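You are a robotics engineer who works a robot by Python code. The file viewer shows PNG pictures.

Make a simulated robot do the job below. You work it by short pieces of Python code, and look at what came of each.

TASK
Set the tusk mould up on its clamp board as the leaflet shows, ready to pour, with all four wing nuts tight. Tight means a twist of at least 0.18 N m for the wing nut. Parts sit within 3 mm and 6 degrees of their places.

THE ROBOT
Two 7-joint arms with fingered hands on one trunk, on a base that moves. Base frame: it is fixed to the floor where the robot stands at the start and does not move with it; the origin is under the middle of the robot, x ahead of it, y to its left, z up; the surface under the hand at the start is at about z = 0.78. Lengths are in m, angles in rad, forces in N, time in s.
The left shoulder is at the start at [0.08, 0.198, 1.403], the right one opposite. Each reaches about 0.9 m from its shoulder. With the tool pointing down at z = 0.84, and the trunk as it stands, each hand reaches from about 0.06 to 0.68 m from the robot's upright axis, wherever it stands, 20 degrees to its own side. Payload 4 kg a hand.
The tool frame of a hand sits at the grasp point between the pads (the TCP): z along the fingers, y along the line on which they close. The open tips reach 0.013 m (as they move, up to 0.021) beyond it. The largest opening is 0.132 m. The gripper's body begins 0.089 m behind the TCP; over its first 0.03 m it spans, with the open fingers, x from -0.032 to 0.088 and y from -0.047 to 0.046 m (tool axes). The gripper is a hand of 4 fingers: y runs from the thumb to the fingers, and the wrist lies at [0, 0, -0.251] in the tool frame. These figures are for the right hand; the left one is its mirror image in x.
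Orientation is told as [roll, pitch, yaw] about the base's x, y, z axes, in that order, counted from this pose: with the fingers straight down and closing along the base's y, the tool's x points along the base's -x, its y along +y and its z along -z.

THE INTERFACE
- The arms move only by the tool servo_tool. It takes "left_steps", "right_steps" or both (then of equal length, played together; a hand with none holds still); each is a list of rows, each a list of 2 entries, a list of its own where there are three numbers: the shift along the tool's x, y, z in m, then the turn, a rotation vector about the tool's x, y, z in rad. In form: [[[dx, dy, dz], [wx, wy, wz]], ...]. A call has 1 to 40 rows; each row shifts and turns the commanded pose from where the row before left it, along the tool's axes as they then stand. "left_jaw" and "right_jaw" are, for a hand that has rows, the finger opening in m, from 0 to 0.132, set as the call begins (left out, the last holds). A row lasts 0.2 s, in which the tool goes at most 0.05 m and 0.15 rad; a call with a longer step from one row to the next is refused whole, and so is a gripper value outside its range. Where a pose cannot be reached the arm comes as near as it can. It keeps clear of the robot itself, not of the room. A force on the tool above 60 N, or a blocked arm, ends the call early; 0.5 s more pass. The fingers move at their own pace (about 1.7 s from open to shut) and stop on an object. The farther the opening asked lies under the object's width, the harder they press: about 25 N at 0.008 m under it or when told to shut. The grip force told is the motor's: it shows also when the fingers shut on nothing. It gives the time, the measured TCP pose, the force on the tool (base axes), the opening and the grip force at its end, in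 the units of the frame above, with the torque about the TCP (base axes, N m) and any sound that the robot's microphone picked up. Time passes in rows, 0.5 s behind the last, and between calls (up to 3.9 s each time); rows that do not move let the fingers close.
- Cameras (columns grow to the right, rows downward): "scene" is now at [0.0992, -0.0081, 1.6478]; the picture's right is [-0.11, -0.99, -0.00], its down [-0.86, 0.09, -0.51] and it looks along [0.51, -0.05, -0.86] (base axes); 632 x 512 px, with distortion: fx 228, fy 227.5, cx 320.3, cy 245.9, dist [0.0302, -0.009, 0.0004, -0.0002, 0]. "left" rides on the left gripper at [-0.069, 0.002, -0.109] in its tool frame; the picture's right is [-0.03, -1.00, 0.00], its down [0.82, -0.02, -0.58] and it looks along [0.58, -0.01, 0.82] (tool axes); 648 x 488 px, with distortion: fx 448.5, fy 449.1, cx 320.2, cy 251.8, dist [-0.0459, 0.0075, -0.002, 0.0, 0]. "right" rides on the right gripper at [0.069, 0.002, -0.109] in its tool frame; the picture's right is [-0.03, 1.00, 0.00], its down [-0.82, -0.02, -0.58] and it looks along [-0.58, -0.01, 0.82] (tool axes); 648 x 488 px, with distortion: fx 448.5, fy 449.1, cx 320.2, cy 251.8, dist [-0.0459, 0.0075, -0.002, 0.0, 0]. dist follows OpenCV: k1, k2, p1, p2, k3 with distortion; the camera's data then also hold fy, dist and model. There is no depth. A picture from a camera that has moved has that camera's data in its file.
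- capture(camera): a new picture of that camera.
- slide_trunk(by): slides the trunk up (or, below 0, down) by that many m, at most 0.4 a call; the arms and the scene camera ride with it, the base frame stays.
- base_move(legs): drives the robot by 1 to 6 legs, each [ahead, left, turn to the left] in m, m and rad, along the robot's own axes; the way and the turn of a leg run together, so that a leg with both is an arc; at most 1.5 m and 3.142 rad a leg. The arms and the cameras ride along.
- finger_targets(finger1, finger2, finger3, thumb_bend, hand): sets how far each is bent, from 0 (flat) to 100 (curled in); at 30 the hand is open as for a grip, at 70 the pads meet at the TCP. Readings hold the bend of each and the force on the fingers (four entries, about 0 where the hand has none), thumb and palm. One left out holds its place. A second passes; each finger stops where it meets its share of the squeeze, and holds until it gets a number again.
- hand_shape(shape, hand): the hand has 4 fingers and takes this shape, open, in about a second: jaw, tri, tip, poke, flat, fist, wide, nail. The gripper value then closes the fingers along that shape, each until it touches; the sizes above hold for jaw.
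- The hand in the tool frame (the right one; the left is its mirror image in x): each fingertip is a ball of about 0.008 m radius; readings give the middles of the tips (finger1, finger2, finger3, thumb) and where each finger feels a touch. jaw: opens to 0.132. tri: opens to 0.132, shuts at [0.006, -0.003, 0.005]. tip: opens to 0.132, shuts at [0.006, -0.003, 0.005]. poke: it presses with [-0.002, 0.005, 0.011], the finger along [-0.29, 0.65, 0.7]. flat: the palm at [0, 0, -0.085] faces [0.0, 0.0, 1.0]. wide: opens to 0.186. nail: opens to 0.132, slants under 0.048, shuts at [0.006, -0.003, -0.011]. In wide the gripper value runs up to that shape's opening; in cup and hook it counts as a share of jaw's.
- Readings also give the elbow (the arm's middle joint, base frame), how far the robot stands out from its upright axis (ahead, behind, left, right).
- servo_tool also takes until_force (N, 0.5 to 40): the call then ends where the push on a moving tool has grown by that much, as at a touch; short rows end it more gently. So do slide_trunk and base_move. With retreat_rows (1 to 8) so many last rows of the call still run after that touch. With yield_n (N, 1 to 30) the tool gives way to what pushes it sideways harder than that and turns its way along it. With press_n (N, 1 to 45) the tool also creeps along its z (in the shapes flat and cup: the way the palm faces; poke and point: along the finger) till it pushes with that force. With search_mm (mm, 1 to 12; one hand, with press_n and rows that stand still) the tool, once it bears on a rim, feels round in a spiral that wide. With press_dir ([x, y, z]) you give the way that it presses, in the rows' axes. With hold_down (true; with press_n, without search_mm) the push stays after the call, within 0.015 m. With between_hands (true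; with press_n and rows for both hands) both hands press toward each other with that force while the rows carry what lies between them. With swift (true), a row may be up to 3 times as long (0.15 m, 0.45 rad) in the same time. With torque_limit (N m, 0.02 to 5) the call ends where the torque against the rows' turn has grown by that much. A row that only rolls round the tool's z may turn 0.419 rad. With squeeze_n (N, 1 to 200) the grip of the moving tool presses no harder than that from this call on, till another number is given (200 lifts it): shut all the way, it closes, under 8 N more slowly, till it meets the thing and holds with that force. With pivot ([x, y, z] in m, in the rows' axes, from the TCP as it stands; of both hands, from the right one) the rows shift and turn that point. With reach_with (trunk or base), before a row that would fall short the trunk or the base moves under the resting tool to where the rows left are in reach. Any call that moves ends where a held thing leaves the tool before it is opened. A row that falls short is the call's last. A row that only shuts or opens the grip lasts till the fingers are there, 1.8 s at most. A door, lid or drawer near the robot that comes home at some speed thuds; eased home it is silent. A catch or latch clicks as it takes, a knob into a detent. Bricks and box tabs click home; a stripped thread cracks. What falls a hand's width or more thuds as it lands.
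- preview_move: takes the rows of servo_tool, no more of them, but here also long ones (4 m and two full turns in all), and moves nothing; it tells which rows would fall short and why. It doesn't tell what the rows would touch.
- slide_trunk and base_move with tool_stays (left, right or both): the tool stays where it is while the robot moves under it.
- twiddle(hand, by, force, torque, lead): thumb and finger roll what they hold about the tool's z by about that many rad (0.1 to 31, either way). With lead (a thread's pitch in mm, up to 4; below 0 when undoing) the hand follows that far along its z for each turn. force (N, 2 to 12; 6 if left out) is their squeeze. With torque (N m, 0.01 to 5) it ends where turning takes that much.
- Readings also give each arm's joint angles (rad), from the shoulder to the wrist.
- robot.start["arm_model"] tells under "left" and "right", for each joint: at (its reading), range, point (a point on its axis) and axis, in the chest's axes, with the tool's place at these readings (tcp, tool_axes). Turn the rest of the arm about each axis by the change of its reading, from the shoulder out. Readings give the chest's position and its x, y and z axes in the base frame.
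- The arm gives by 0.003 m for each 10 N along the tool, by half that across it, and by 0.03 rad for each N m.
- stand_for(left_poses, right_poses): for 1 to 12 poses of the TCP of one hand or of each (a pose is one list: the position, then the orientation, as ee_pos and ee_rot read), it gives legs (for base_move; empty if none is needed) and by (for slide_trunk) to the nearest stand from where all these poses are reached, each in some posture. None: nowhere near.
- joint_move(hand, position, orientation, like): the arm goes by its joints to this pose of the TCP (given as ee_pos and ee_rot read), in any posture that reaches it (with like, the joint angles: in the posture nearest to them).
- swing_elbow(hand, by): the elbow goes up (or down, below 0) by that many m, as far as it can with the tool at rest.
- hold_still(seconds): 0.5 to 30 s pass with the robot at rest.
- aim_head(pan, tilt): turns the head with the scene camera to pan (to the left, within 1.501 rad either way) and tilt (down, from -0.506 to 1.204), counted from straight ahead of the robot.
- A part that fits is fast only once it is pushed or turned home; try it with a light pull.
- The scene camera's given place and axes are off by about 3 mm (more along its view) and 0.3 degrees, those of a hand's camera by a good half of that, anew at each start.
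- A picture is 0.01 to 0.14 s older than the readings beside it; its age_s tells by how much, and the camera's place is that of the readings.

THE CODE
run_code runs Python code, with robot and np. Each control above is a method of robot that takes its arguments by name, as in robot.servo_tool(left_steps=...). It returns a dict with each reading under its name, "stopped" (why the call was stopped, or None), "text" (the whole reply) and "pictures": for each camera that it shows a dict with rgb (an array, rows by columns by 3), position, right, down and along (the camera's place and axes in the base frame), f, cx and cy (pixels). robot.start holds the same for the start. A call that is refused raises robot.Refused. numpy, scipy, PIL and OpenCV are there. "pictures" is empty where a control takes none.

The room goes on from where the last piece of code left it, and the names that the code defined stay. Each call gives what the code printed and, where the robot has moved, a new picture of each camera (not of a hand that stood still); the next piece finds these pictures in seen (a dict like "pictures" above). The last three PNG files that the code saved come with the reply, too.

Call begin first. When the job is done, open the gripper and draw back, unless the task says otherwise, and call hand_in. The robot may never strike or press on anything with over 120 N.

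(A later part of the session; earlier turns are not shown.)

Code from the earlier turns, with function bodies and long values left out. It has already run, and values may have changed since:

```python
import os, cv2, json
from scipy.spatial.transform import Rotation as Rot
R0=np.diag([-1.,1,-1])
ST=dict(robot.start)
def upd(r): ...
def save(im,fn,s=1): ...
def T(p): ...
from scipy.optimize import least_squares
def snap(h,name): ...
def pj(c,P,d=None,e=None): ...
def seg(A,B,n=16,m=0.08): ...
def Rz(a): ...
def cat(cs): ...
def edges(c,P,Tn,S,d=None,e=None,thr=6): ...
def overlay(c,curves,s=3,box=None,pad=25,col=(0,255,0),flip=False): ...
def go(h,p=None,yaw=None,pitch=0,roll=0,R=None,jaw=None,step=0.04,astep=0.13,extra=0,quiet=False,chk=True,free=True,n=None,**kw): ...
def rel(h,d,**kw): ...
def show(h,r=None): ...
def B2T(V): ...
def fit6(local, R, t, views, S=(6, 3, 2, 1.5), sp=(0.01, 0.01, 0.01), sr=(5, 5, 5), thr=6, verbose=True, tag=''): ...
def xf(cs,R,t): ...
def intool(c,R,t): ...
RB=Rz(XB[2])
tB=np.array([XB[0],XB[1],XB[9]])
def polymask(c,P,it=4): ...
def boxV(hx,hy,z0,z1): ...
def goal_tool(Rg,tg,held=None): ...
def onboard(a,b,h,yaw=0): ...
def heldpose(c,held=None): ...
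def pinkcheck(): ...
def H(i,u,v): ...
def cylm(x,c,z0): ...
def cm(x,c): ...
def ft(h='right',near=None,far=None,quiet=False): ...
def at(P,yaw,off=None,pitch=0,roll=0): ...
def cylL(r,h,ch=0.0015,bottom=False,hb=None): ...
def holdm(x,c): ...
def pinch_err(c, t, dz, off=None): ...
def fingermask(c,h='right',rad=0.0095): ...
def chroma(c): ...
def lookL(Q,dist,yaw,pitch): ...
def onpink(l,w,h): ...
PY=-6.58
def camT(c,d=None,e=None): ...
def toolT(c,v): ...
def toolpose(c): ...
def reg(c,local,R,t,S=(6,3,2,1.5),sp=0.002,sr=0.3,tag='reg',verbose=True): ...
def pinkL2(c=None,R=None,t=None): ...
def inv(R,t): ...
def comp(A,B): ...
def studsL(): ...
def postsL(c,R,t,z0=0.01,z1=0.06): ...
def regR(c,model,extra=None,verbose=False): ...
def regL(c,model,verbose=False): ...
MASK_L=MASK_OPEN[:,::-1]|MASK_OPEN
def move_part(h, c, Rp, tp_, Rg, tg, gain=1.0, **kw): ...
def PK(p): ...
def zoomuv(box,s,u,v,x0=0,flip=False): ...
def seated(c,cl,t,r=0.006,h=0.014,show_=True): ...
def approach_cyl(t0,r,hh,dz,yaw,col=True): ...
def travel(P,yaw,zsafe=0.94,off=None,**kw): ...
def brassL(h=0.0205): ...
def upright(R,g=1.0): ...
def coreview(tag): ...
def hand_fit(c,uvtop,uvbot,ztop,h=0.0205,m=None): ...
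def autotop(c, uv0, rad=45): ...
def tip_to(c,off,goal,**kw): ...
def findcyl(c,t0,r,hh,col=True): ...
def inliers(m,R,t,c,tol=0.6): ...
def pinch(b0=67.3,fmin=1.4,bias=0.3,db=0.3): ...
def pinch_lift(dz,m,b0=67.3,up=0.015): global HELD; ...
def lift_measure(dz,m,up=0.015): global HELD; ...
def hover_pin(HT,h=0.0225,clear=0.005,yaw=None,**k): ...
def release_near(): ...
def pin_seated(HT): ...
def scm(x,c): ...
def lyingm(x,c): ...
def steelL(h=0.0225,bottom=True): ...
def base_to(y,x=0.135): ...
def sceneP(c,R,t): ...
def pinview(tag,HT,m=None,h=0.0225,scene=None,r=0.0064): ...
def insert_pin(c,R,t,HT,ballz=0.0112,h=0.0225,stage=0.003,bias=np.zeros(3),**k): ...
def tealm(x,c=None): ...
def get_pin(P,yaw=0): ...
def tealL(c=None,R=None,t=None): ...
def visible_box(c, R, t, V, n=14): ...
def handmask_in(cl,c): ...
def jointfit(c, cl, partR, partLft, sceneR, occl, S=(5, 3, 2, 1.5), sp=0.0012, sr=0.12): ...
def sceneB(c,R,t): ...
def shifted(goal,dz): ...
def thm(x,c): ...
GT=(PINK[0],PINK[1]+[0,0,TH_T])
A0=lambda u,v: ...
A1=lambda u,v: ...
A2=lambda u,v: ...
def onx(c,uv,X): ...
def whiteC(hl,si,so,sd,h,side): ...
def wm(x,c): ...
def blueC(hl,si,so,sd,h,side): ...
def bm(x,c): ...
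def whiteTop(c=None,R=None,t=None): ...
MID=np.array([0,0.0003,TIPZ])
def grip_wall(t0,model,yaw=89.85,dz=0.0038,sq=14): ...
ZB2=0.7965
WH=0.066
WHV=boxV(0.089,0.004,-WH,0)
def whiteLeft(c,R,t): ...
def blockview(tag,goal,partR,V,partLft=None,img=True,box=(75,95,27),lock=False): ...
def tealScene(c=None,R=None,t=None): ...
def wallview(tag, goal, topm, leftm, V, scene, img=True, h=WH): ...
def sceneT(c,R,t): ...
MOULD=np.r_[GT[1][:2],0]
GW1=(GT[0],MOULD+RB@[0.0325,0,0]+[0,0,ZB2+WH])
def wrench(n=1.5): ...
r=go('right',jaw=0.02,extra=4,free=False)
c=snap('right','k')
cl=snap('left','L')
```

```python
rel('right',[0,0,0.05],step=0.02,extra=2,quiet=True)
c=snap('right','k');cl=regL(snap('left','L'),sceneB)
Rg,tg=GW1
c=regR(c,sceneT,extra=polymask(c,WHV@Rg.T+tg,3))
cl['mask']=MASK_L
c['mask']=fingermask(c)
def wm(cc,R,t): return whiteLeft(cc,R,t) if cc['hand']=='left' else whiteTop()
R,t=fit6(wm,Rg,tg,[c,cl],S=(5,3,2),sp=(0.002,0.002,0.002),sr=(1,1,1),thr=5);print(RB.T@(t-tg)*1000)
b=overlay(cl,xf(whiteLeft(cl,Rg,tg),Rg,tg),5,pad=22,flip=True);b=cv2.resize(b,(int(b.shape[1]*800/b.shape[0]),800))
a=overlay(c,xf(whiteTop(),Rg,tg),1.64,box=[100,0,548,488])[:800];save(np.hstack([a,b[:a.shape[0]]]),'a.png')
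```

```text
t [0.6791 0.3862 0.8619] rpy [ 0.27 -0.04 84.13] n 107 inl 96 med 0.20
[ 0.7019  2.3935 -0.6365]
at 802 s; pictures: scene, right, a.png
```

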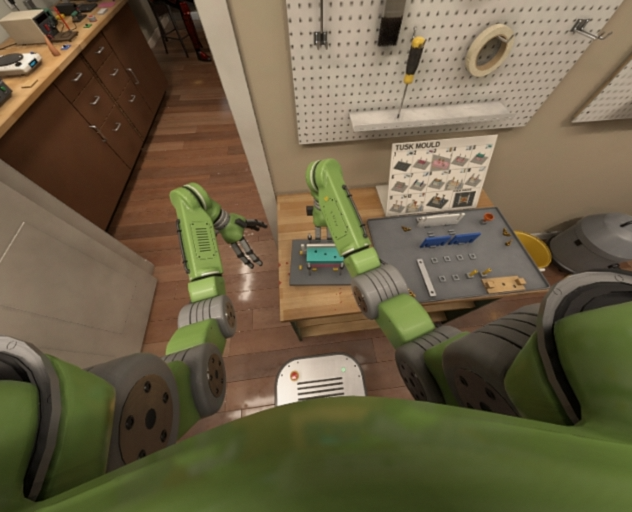

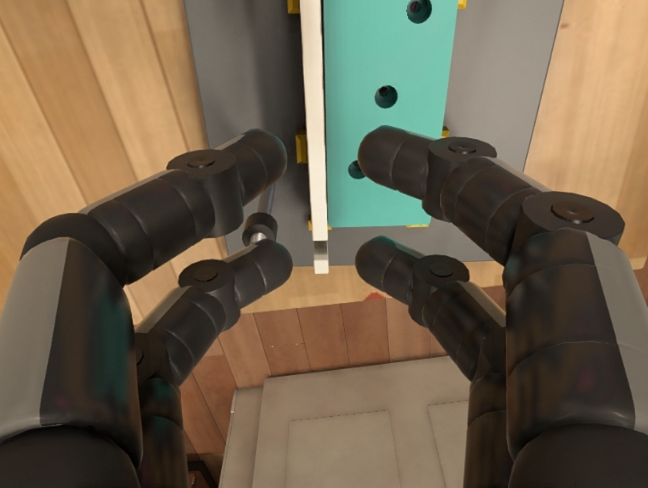

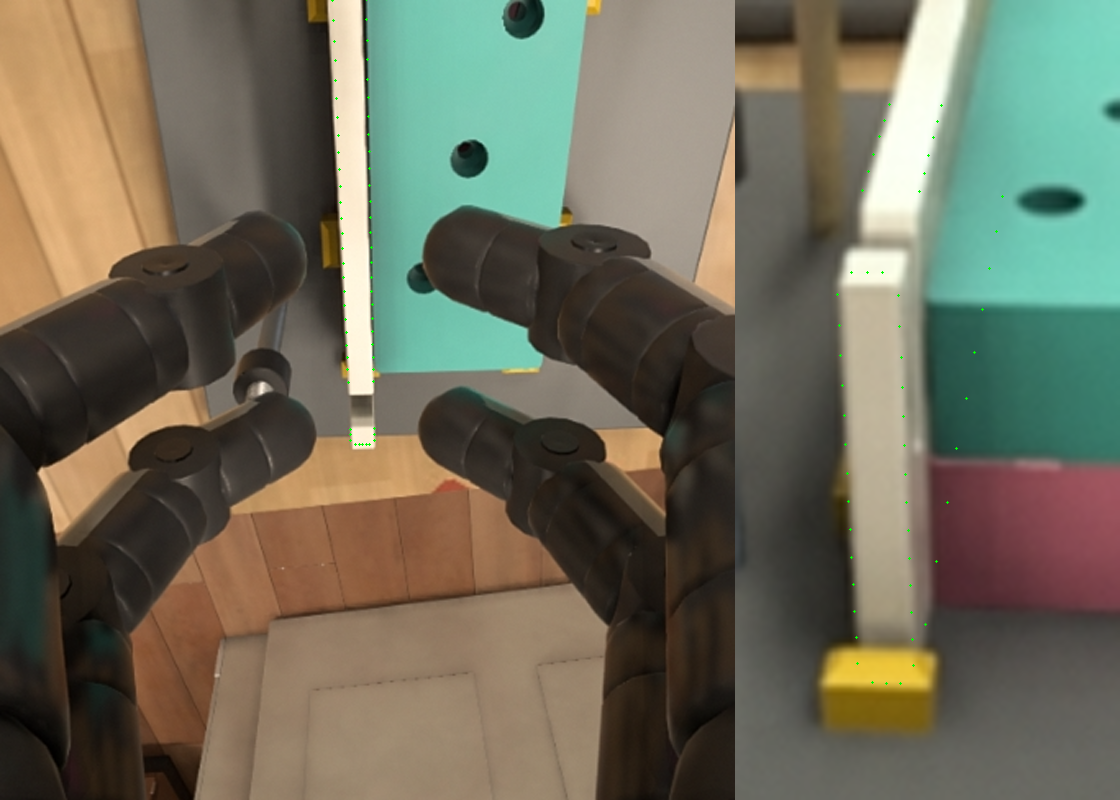

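```python
go('right',[0.655,0.3875,0.975],PY,jaw=0.13,extra=3)
c=snap('right','k');c=regR(c,sceneT,extra=polymask(c,WHV@Rg.T+tg,3),verbose=True)
def whiteSide(c,R,t):
    side=np.sign((R.T@(camT(c)[0]-t))[1])*0.004;cs=whiteTop()
    for s in (1,-1):
        cs+=[seg([s*0.089,side,0],[s*0.089,side,-0.05],10,0.08),seg([s*0.079,side,0],[s*0.079,side,-0.033],6,0.1),seg([s*0.069,side,0],[s*0.069,side,-0.013],3,0.1)]
    return cs
save(overlay(c,xf(whiteSide(c,Rg,tg),Rg,tg)+xf(tealScene(),RB,tB),3,pad=30),'a.png')
```

```text
r t=805 [0.6561 0.3879 0.9737] [ 0.2 -0.2 -6.7] F [-0.4  0.3 -0.3] M [ 0.    0.   -0.04] w 0.1285 g 0.1 [0.1, 0.0, 0.0, 0.0] 
reg t [0.6461 0.3867 0.7951] rpy [ 0.4  -0.16 -6.16] n 169 inl 156 med 0.13
at 805 s; pictures: scene, right, a.png
```

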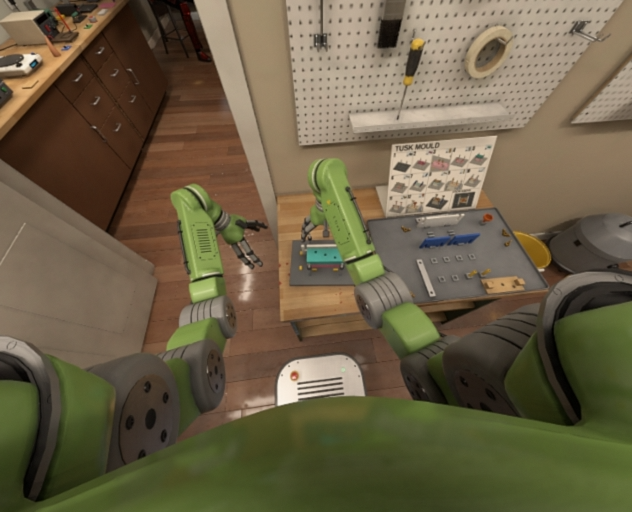

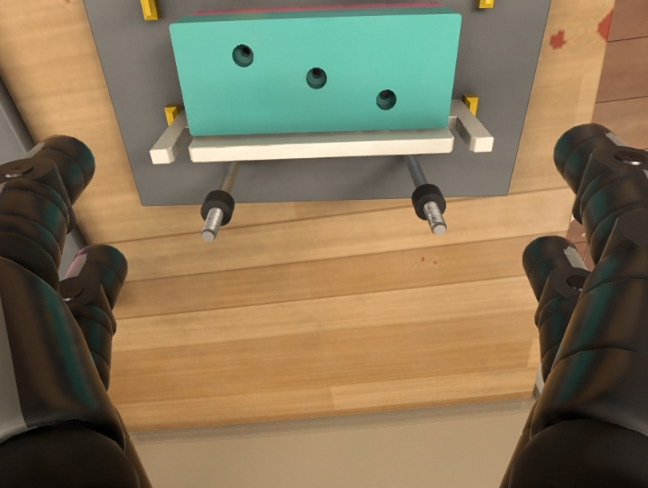

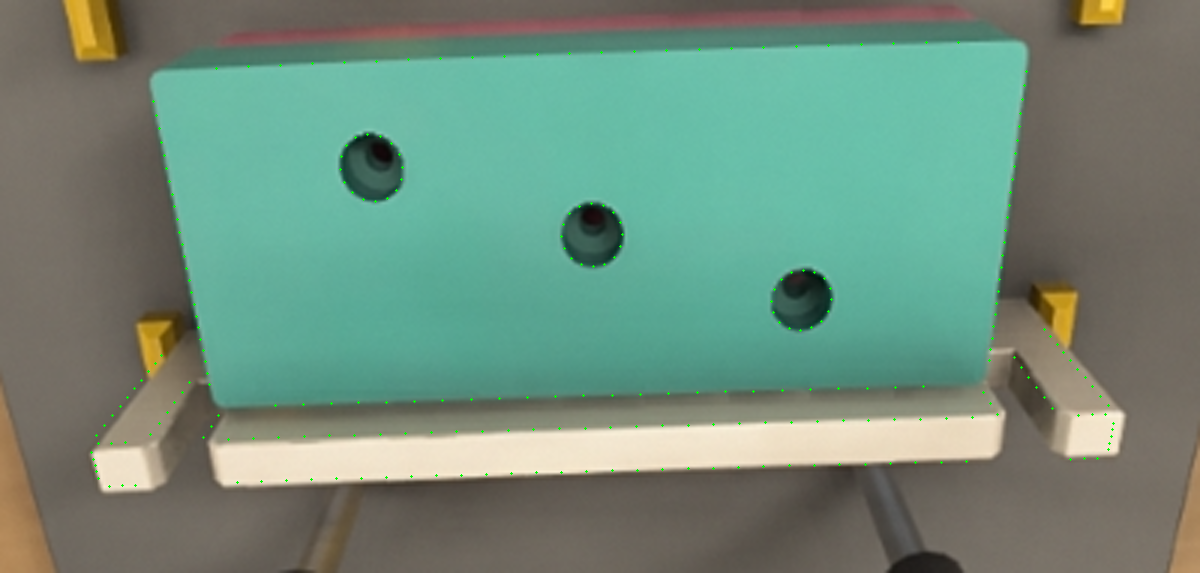

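```python
WVW=c
def wmod(x,cc):
    db,hl,si,so,da=x;side=0.004;cs=[]
    for s in (1,-1):
        cs+=[seg([s*hl,side,-0.002],[s*hl,side,-0.05],10,0.08),seg([s*so,side,-0.006],[s*so,side,-0.031],8,0.1),seg([s*si,side,-0.004],[s*si,side,-0.012],3,0.1),seg([s*hl,-0.003,0],[s*hl,0.003,0],4,0.1)]
    cs+=[seg([-0.06,y,0],[0.06,y,0],20,0.02) for y in (0.004,-0.004)]
    return xf(cs,Rg,tg+RB@[da,db,0])
import itertools
x=np.array([0.001,0.090,0.0695,0.079,0])
for S in (4,3,2):
    P,Tn=cat(wmod(x,c));q,n,ok=edges(c,P,Tn,S,thr=4)
    x=least_squares(lambda x:((pj(c,cat(wmod(x,c))[0])-q)*n).sum(1)[ok],x,loss='cauchy',f_scale=0.4,x_scale=0.001).x
print(x*1000)
im=overlay(c,wmod(x,c),8,box=[140,90,230,175]);im2=overlay(c,wmod(x,c),8,box=[420,85,510,170]);save(np.hstack([im,im2]),'a.png')
```

```text
[ 1.  90.  69.5 79.   0. ]
at 805 s; pictures: a.png
```

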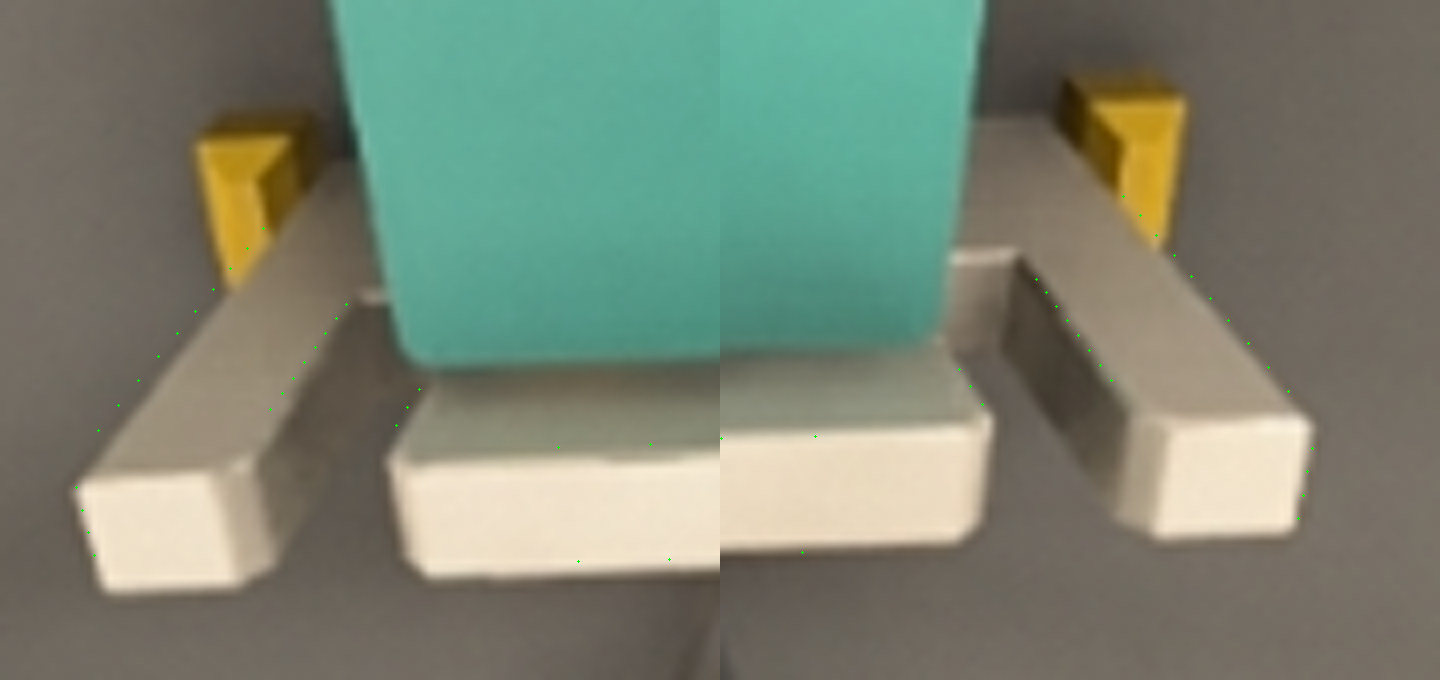

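```python
def grip_wall(t0,model,yaw=89.85,dz=0.0038,sq=14):
    spz=(0.002,0.002,0.000005)
    c=snap('right','w');c['mask']=fingermask(c);R,t=fit6(model,Rz(yaw),t0,[c],S=(8,4,2),sp=spz,sr=(0.001,0.001,0.5),thr=5)
    e=pinch_err(c,t,dz,MID);print('err',e*1000)
    rel('right',e,step=0.003,extra=2,until_force=3,quiet=True)
    for i in range(3):
        c=snap('right','w');c['mask']=fingermask(c);R,t=fit6(model,Rz(yaw),t0,[c],S=(8,4,2),sp=spz,sr=(0.001,0.001,0.5),thr=5,verbose=False);e=pinch_err(c,t,dz,MID);print('err',e*1000,'yaw',np.degrees(Rot.from_matrix(toolpose(c)[0]@R0.T@R.T).as_rotvec())[2])
        if np.abs(e[:2]).max()<0.0007 and abs(e[2])<0.0007 or i==2: break
        rel('right',e*0.7,extra=2,quiet=True)
    return c,R,t
go('right',[0.66,0.33,0.98],40,jaw=0.03,quiet=True)
base_to(0.18)
t0=np.array([0.7676,-0.1225,0.8495])
travel(t0+[0,0,0.02],89.85,zsafe=0.96,off=MID);show('right')
c=snap('right','w');c['mask']=fingermask(c);R,t=fit6(whiteTop,Rz(89.85),t0,[c],S=(8,4,2),sp=(0.002,0.002,0.000005),sr=(0.001,0.001,0.5),thr=5)
save(overlay(c,xf(whiteTop(),R,t),2,box=[0,0,648,488]),'a.png')
```

```text
base (array([0.134 , 0.1763]), np.float64(-0.20828286265283927))  [0.6671 0.6153 0.9292]
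r t=817 [ 0.7678 -0.122   0.8758] [-0.1 -0.2 89.9] F [-0.2 -0.7 -0.4] M [-0.01 -0.01  0.  ] w 0.0302 g 0.1 [0.0, 0.0, 0.1, 0.0] 
 t [ 0.7697 -0.1229  0.8495] rpy [ 0.    0.   89.73] n 65 inl 56 med 0.27
at 817 s; pictures: scene, right, left, a.png
```

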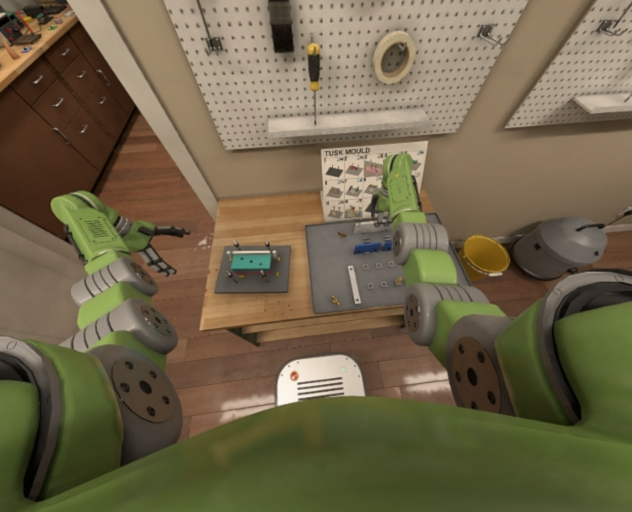

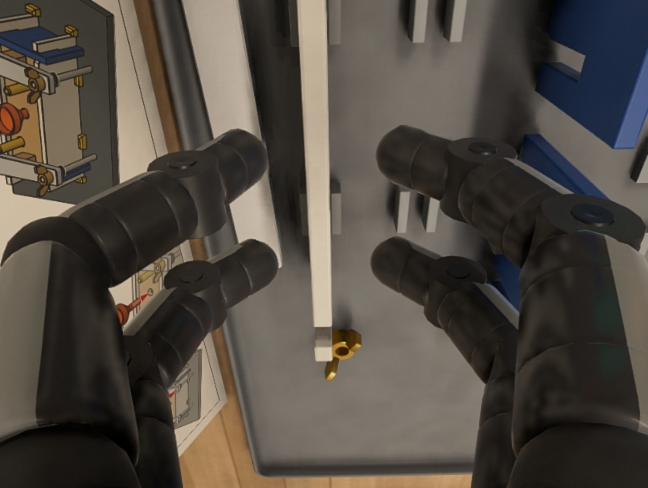

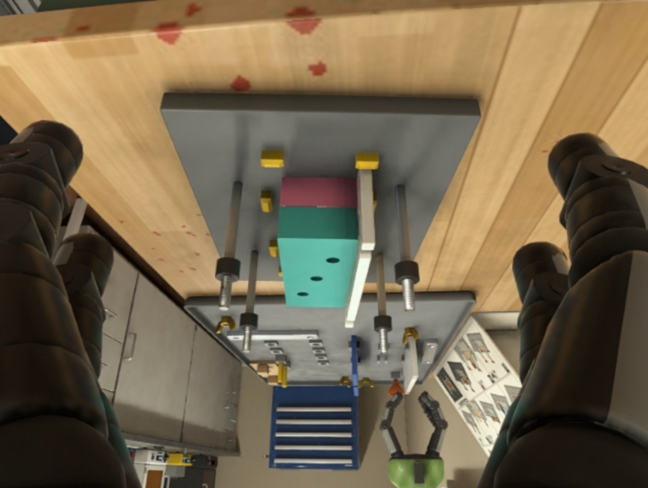

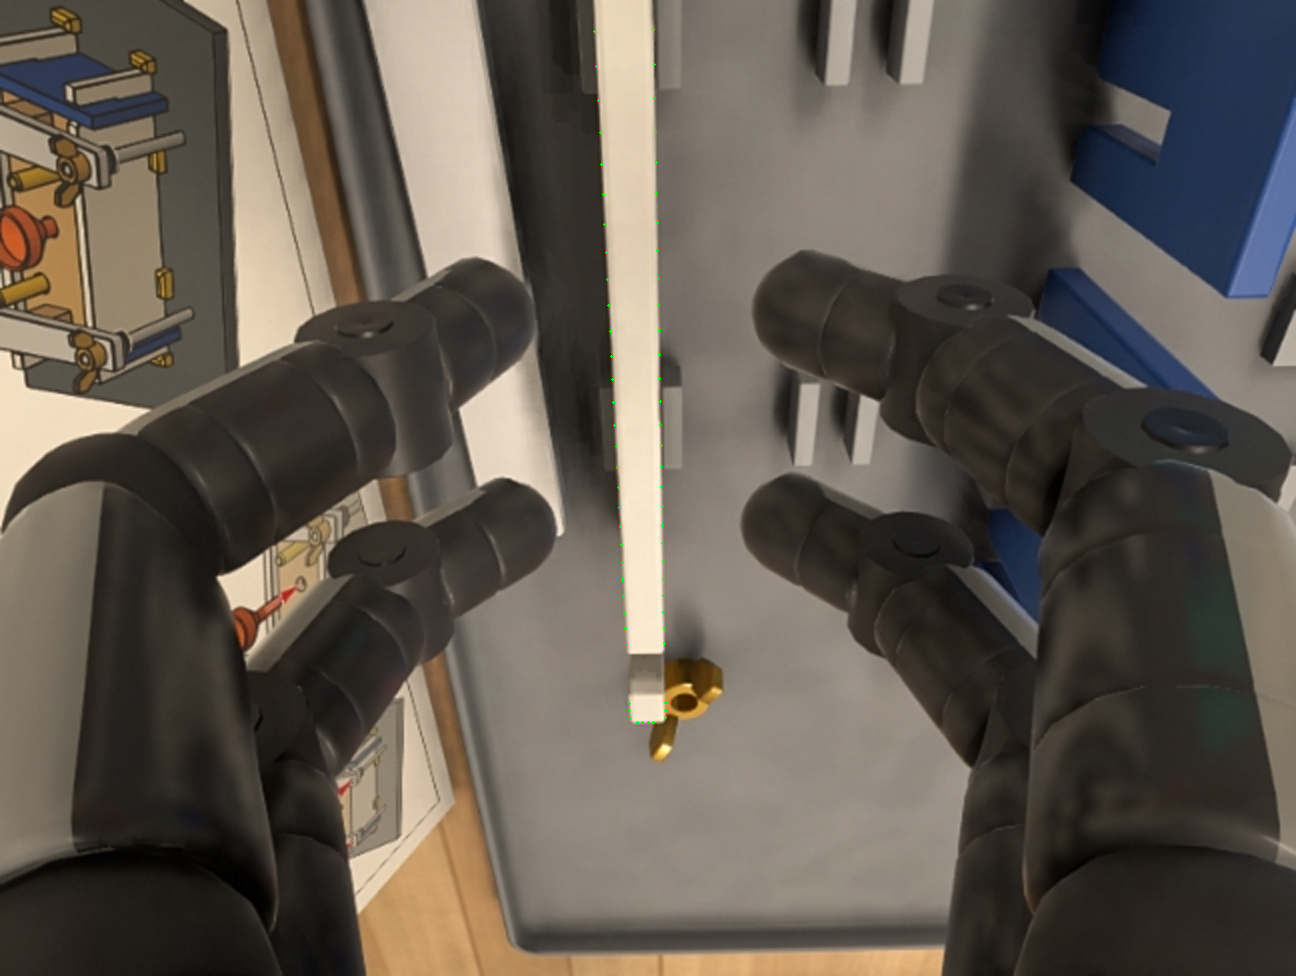

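```python
c,R,t=grip_wall(t,whiteTop,89.8)
def lift_wall(model,yaw,ztop,sq=14):
    c=snap('right','w');zrel=ztop-toolT(c,[0,0,0])[2]
    r=go('right',jaw=0.0,extra=6,squeeze_n=sq,free=False);print(r['right_fingertips'])
    c=snap('right','w');zrel=ztop-toolT(c,[0,0,0])[2];print('top rel tcp',zrel)
    rel('right',[0,0,0.015],step=0.003,quiet=True,until_force=5);rel('right',[0,0,0.06],step=0.012,quiet=True);rel('right',[0,0,0.05],step=0.02,extra=2)
    c=snap('right','w2');c['mask']=fingermask(c,rad=0.008);t0=toolT(c,MID);t0[2]=toolT(c,[0,0,0])[2]+zrel
    R,t=fit6(model,Rz(yaw),t0,[c],S=(8,4,2),sp=(0.002,0.002,0.000005),sr=(0.001,0.001,1),thr=5)
    return c,R,t
c,R,t=lift_wall(whiteTop,89.8,0.8495);HELD=intool(c,R,t);print(HELD[1])
save(overlay(c,xf(whiteTop(),R,t),2,box=[0,0,648,488]),'a.png')
```

```text
t [ 0.7697 -0.1229  0.8495] rpy [ 0.    0.   89.73] n 65 inl 56 med 0.28
err [  1.6471  -0.643  -23.1306]
err [-1.0351  2.9475 -1.5137] yaw -0.17010413841081115
err [-1.1224 -0.8201  1.0357] yaw -0.15730517803890975
err [-0.5634 -0.0985  0.4481] yaw -0.08571621805264978
r t=824 [ 0.7702 -0.1239  0.8531] [-0.1 -0.3 89.8] F [ 0.1  0.1 -0.7] M [ 0.01  0.02 -0.02] w 0.0044 g 14.3 [12.3, 12.9, 13.1, 12.2] 
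[[0.0181, 0.0097, 0.0046], [-0.0187, 0.0098, 0.0046], [-0.0185, -0.0092, 0.0045], [0.0191, -0.0094, 0.0056]]
top rel tcp -0.002260144923628915
r t=828 [ 0.7683 -0.1212  0.9764] [-0.1 -0.3 89.8] F [-0.5 -0.1 -1.5] M [-0.01 -0.02  0.01] w 0.0046 g 13.8 [12.3, 12.8, 12.9, 12.3] 
 t [ 0.7668 -0.1212  0.9748] rpy [ 0.   -0.   90.14] n 55 inl 28 med 0.52
[-0.0002  0.0004  0.0023]
at 828 s; pictures: scene, right, a.png
```

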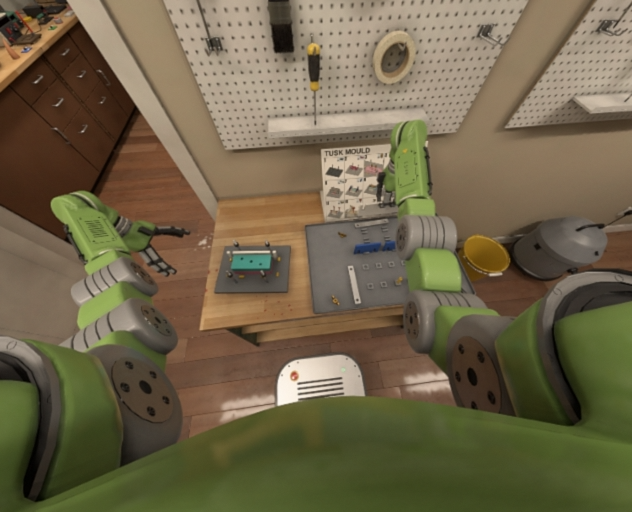

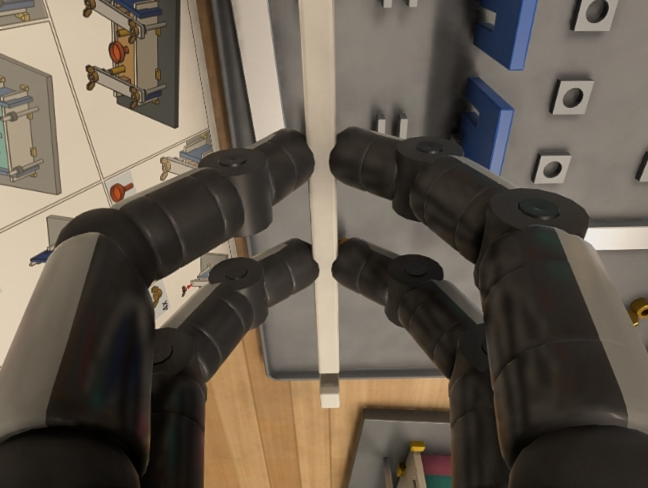

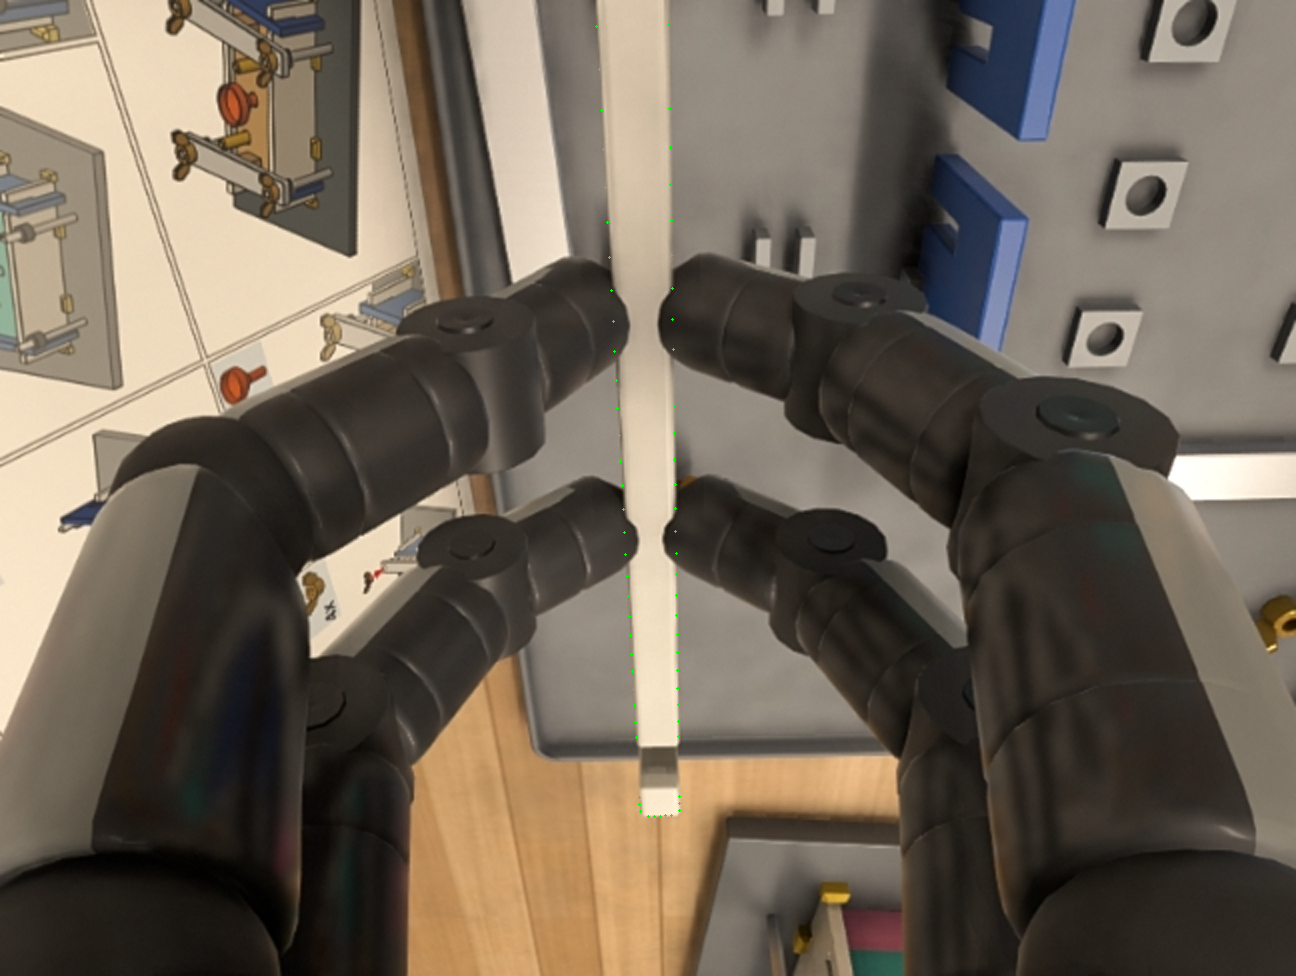

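```python
GW2=(GT[0],np.r_[MOULD[:2],0]+RB@[-0.0325,0,0]+[0,0,ZB2+WH]);print(GW1[1],GW2[1])
go('right',[0.68,-0.05,0.99],83.4,step=0.02,quiet=True)
base_to(0.44)
Rt,tt=goal_tool(GW2[0],GW2[1]+[0,0,0.115]);go('right',tt,83.4,step=0.02,extra=2)
rel('right',[0,0,-0.045],step=0.012,extra=2,quiet=True)
o=wallview('w2',GW2,whiteTop,whiteLeft,WHV,sceneT)
```

```text
[0.6781 0.3839 0.8625] [0.6135 0.3911 0.8625]
base (array([0.1367, 0.4454]), np.float64(-0.5520575397313335))  [0.6712 0.612  0.93  ]
r t=838 [0.6148 0.3915 0.9768] [-0.2  0.1 83.3] F [-0.   0.1 -0.1] M [-0.01 -0.02 -0.03] w 0.0044 g 14.2 [13.1, 12.6, 12.6, 13.0] 
w2 right: top [-2.   1.1 67.6] yaw 0.05 | left: top [-1.8  1.1 67.6] foot [-1.4 -1.2 67.6] fix [-1.4  1.1 -0.8]
at 840 s; pictures: scene, right, a.png
```

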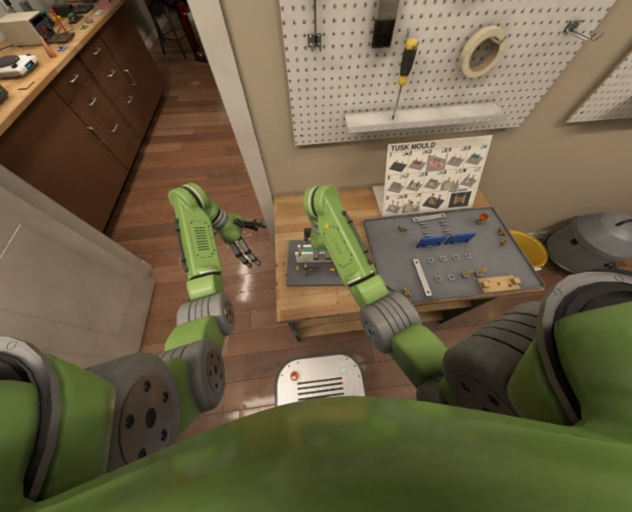

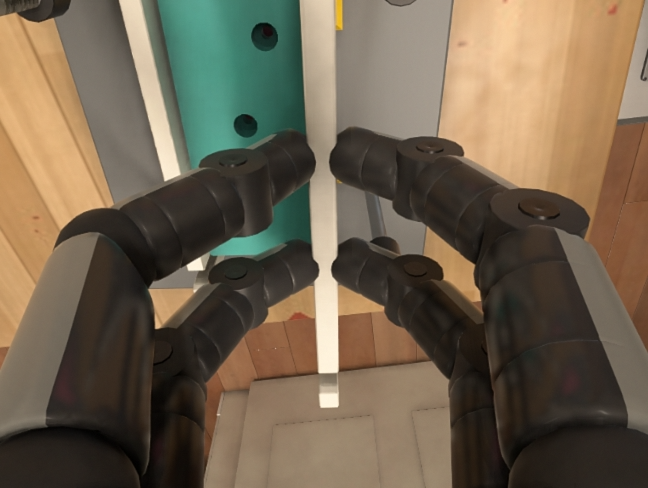

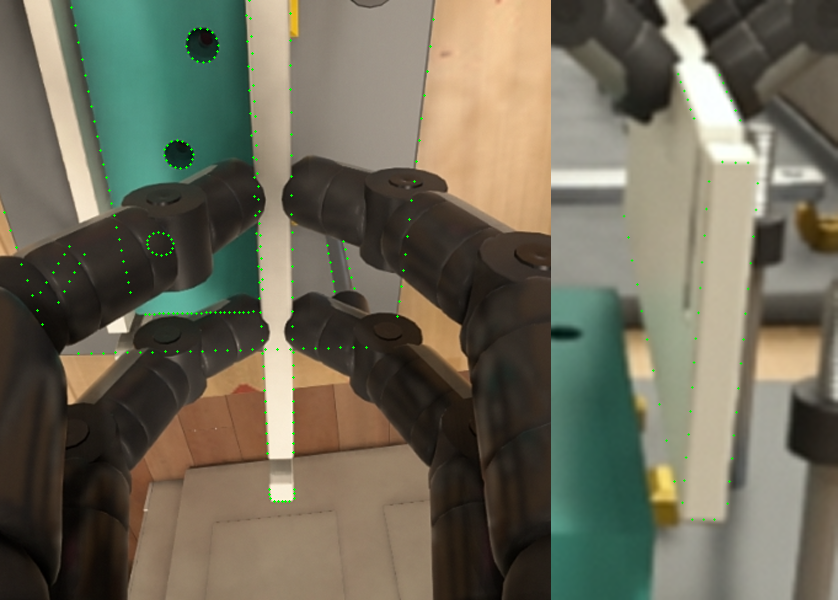

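```python
rel('right',[0,0,-0.025],step=0.005,extra=2,until_force=3)
o=wallview('w2',GW2,whiteTop,whiteLeft,WHV,sceneT,img=False)
rel('right',[0,0,-0.027],step=0.005,extra=2,until_force=3)
o=wallview('w2',GW2,whiteTop,whiteLeft,WHV,sceneT)
```

```text
r t=841 [0.6146 0.393  0.9086] [-0.2  0.1 83.3] F [ 0.3  0.8 -1.7] M [-0.03  0.02  0.  ] w 0.0044 g 13.7 [12.9, 12.8, 12.4, 13.1] 
w2 right: top [ 0.3  2.8 43.1] yaw 0.2 | left: top [-0.9  2.9 43. ] foot [-0.7  0.7 43.1] fix [ 0.6  2.4 -0.5]
r t=844 [0.614  0.3901 0.8816] [-0.2  0.  83.3] F [-0.1  0.6 -0.3] M [0.01 0.01 0.  ] w 0.0045 g 13.7 [13.1, 13.2, 12.1, 13.0] 
w2 right: top [ 0.5  2.  16.4] yaw 0.22 | left: top [ 0.3  2.6 16.3] foot [-0.   0.9 16.4] fix [ 0.7  1.4 -0.3]
at 844 s; pictures: scene, right, a.png
```

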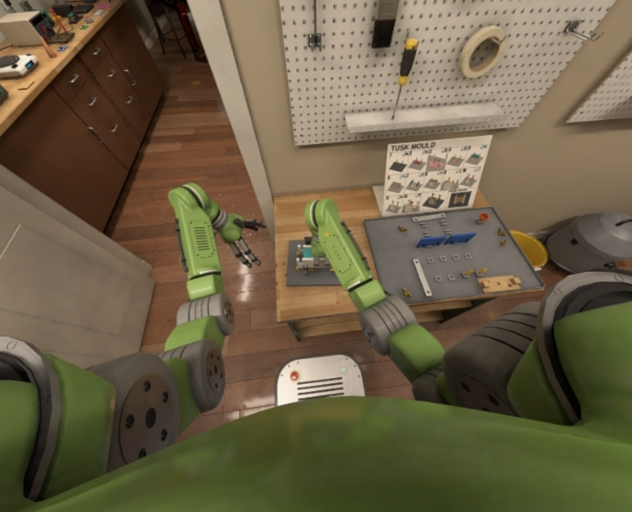

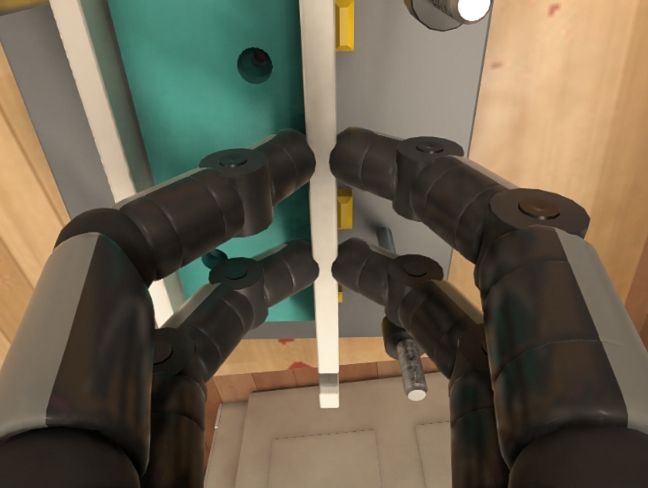

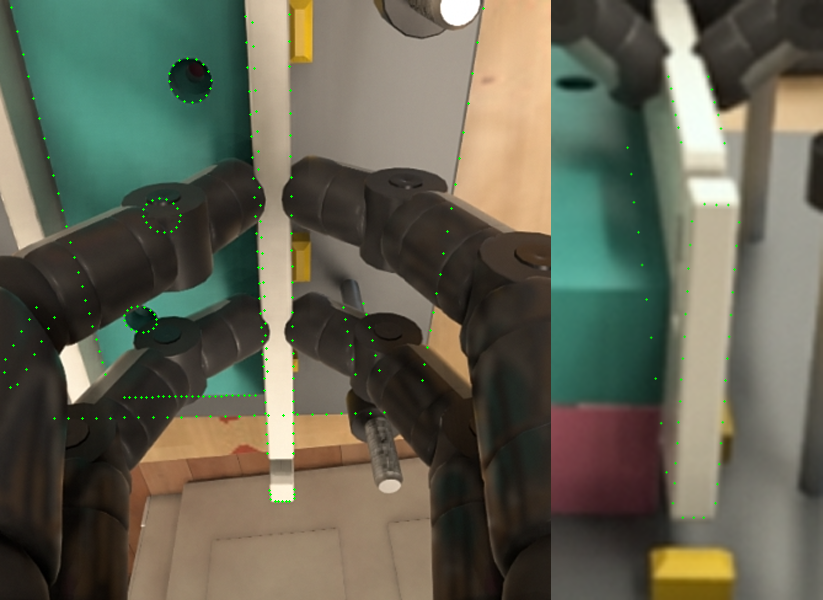

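```python
rel('right',RB@[-0.0002,-0.001,-0.004],step=0.002,extra=2,until_force=3)
o=wallview('w2',GW2,whiteTop,whiteLeft,WHV,sceneT,img=False)
for i in range(3):
    r=rel('right',[0,0,-0.0035],step=0.0015,extra=2,until_force=3,chk=False,free=False)
    o=wallview('w2',GW2,whiteTop,whiteLeft,WHV,sceneT)
    if r['stopped']: break
```

```text
r t=845 [0.6152 0.3909 0.8766] [-0.2  0.  83.3] F [-0.7  1.2 -0.7] M [-0.    0.05 -0.01] w 0.0045 g 14.1 [13.1, 13.2, 12.2, 13.1] 
w2 right: top [ 0.7  1.5 12.8] yaw 0.16 | left: top [ 0.4  1.5 12.8] foot [ 0.3  3.  12.9] fix [0.8 1.8 0.4]
r t=846 [0.6135 0.3912 0.8746] [-0.2  0.  83.3] F [ 0.3 -1.3  0.7] M [ 0.01  0.01 -0.03] w 0.0045 g 14.1 [13.0, 12.9, 12.8, 13.1] 
w2 right: top [-0.1  2.3  9.2] yaw -0.06 | left: top [-0.1  2.2  9.2] foot [-0.1  3.8  9.2] fix [0.1 2.6 0.2]
r t=847 [0.6137 0.3914 0.8745] [-0.2  0.  83.3] F [ 0.2 -0.8  0.9] M [0.02 0.01 0.01] w 0.0045 g 14.6 [12.9, 13.1, 13.2, 13.1] stopped in row 3 (right hand): the force on the tool changed by as much as was asked; the 
w2 right: top [-0.   2.5  9.1] yaw -0.06 | left: top [-0.1  2.7  9.1] foot [-0.1  1.   9.1] fix [ 0.5  1.9 -0.6]
at 847 s; pictures: scene, right, a.png
```

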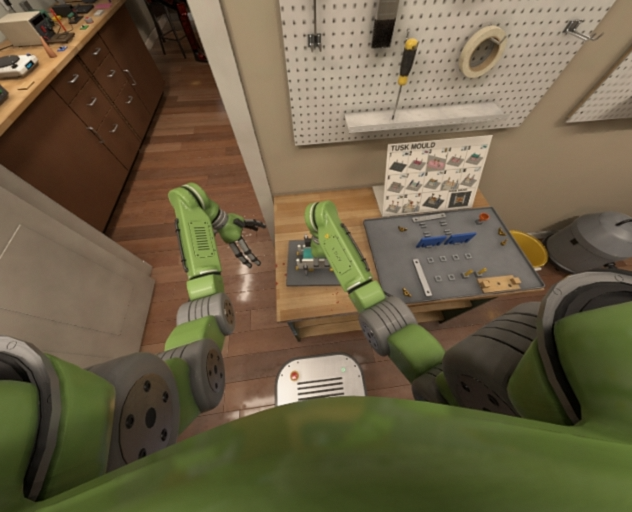

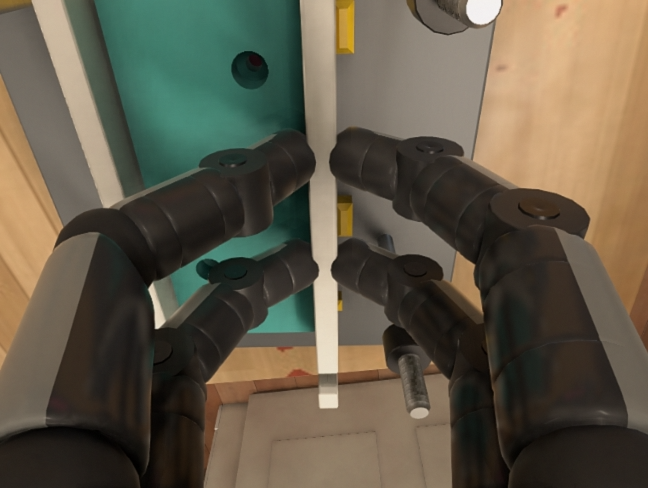

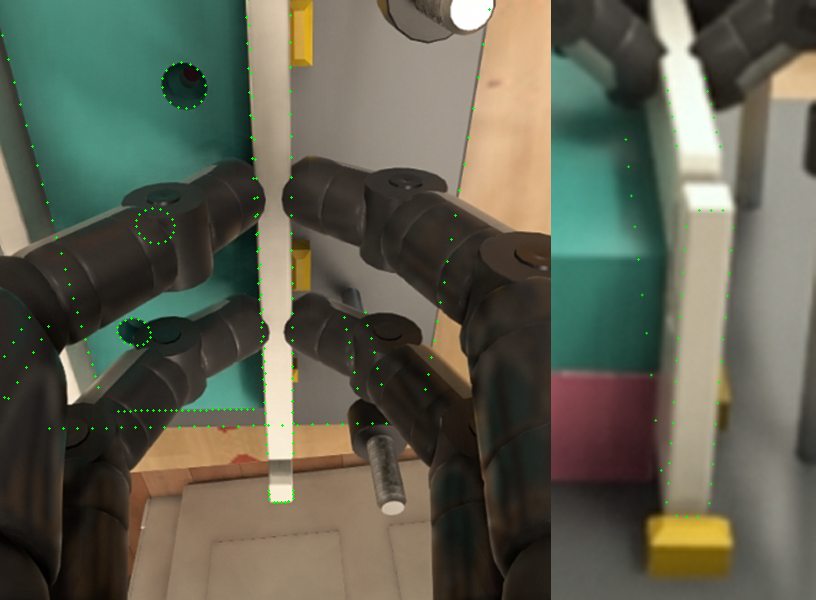

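```python
rel('right',RB@[0,-0.002,0.0005],step=0.002,extra=2,free=False)
o=wallview('w2',GW2,whiteTop,whiteLeft,WHV,sceneT,img=False)
for i in range(3):
    e=RB.T@(GW2[1]-o[1][1]);db=np.clip(e[1]+0.0006,-0.001,0.001)*0.7
    r=rel('right',RB@[0,db,-0.003],step=0.0015,extra=2,until_force=3,chk=False,free=False)
    o=wallview('w2',GW2,whiteTop,whiteLeft,WHV,sceneT)
    if r['stopped']: break
```

```text
r t=848 [0.613  0.3891 0.8741] [-0.2  0.  83.3] F [-0.2 -0.3 -0.1] M [0.   0.04 0.01] w 0.0045 g 14.0 [12.9, 13.1, 12.9, 13.0] 
w2 right: top [-0.5 -0.2  9.4] yaw -0.1 | left: top [-0.7  0.1  9.3] foot [-0.4 -1.9  9.4] fix [ 0.   1.4 -0.9]
r t=850 [0.6134 0.3898 0.8729] [-0.2  0.1 83.3] F [-0.7  0.5  0.8] M [-0.02 -0.   -0.02] w 0.0048 g 13.9 [13.4, 13.0, 13.0, 13.5] stopped in row 5 (right hand): the force on the tool changed by as much as was asked; the 
w2 right: top [-0.3  0.6  7.8] yaw -0.07 | left: top [-0.   0.5  7.8] foot [-0.   1.8  7.8] fix [ 0.4  2.2 -0.4]
at 850 s; pictures: scene, a.png
```

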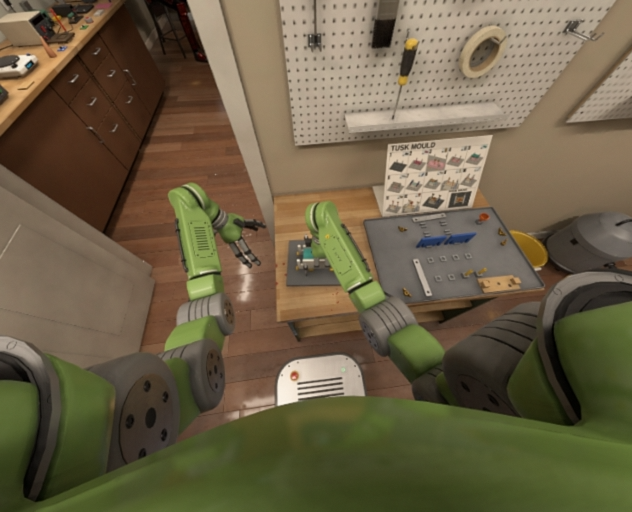

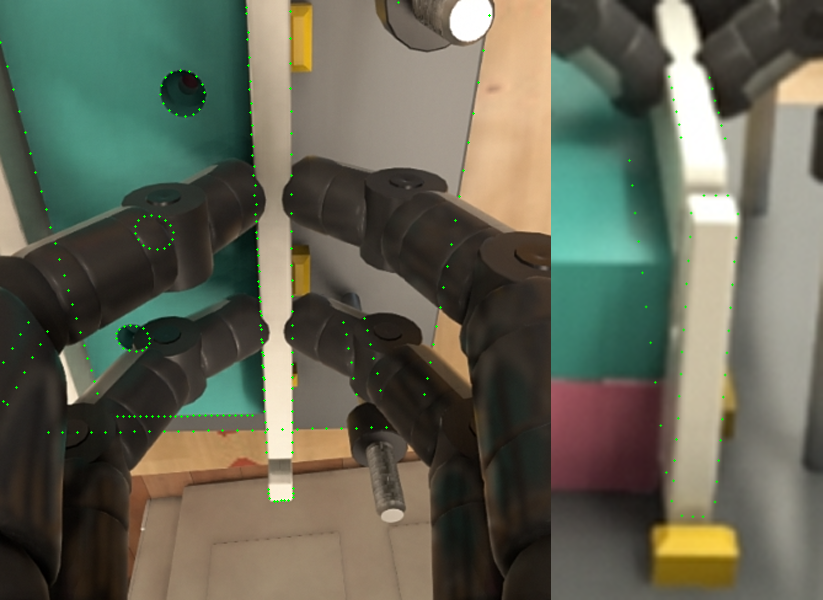

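```python
print(wrench())
r=rel('right',[0,0,-0.001],step=0.0005,extra=2,chk=False,free=False);print(wrench())
o=wallview('w2',GW2,whiteTop,whiteLeft,WHV,sceneT)
c=o[0];save(c['rgb'][0:330,220:440],'b.png',3)
```

```text
(array([-0.0444,  0.7074, -0.1   ]), array([-0.0444,  0.0051,  0.    ]))
r t=852 [0.6135 0.3913 0.8699] [-0.2  0.  83.3] F [ 0.2  0.3 -0.6] M [-0.    0.01  0.02] w 0.0048 g 13.8 [13.0, 13.1, 13.0, 13.4] 
(array([ 0.0854,  0.1162, -0.59  ]), array([ 0.035 , -0.0085, -0.04  ]))
w2 right: top [-0.5  1.2  5.8] yaw -0.12 | left: top [-0.2  1.2  5.8] foot [-0.3  2.8  5.8] fix [ 0.2  2.4 -1.3]
at 853 s; pictures: scene, a.png, b.png
```

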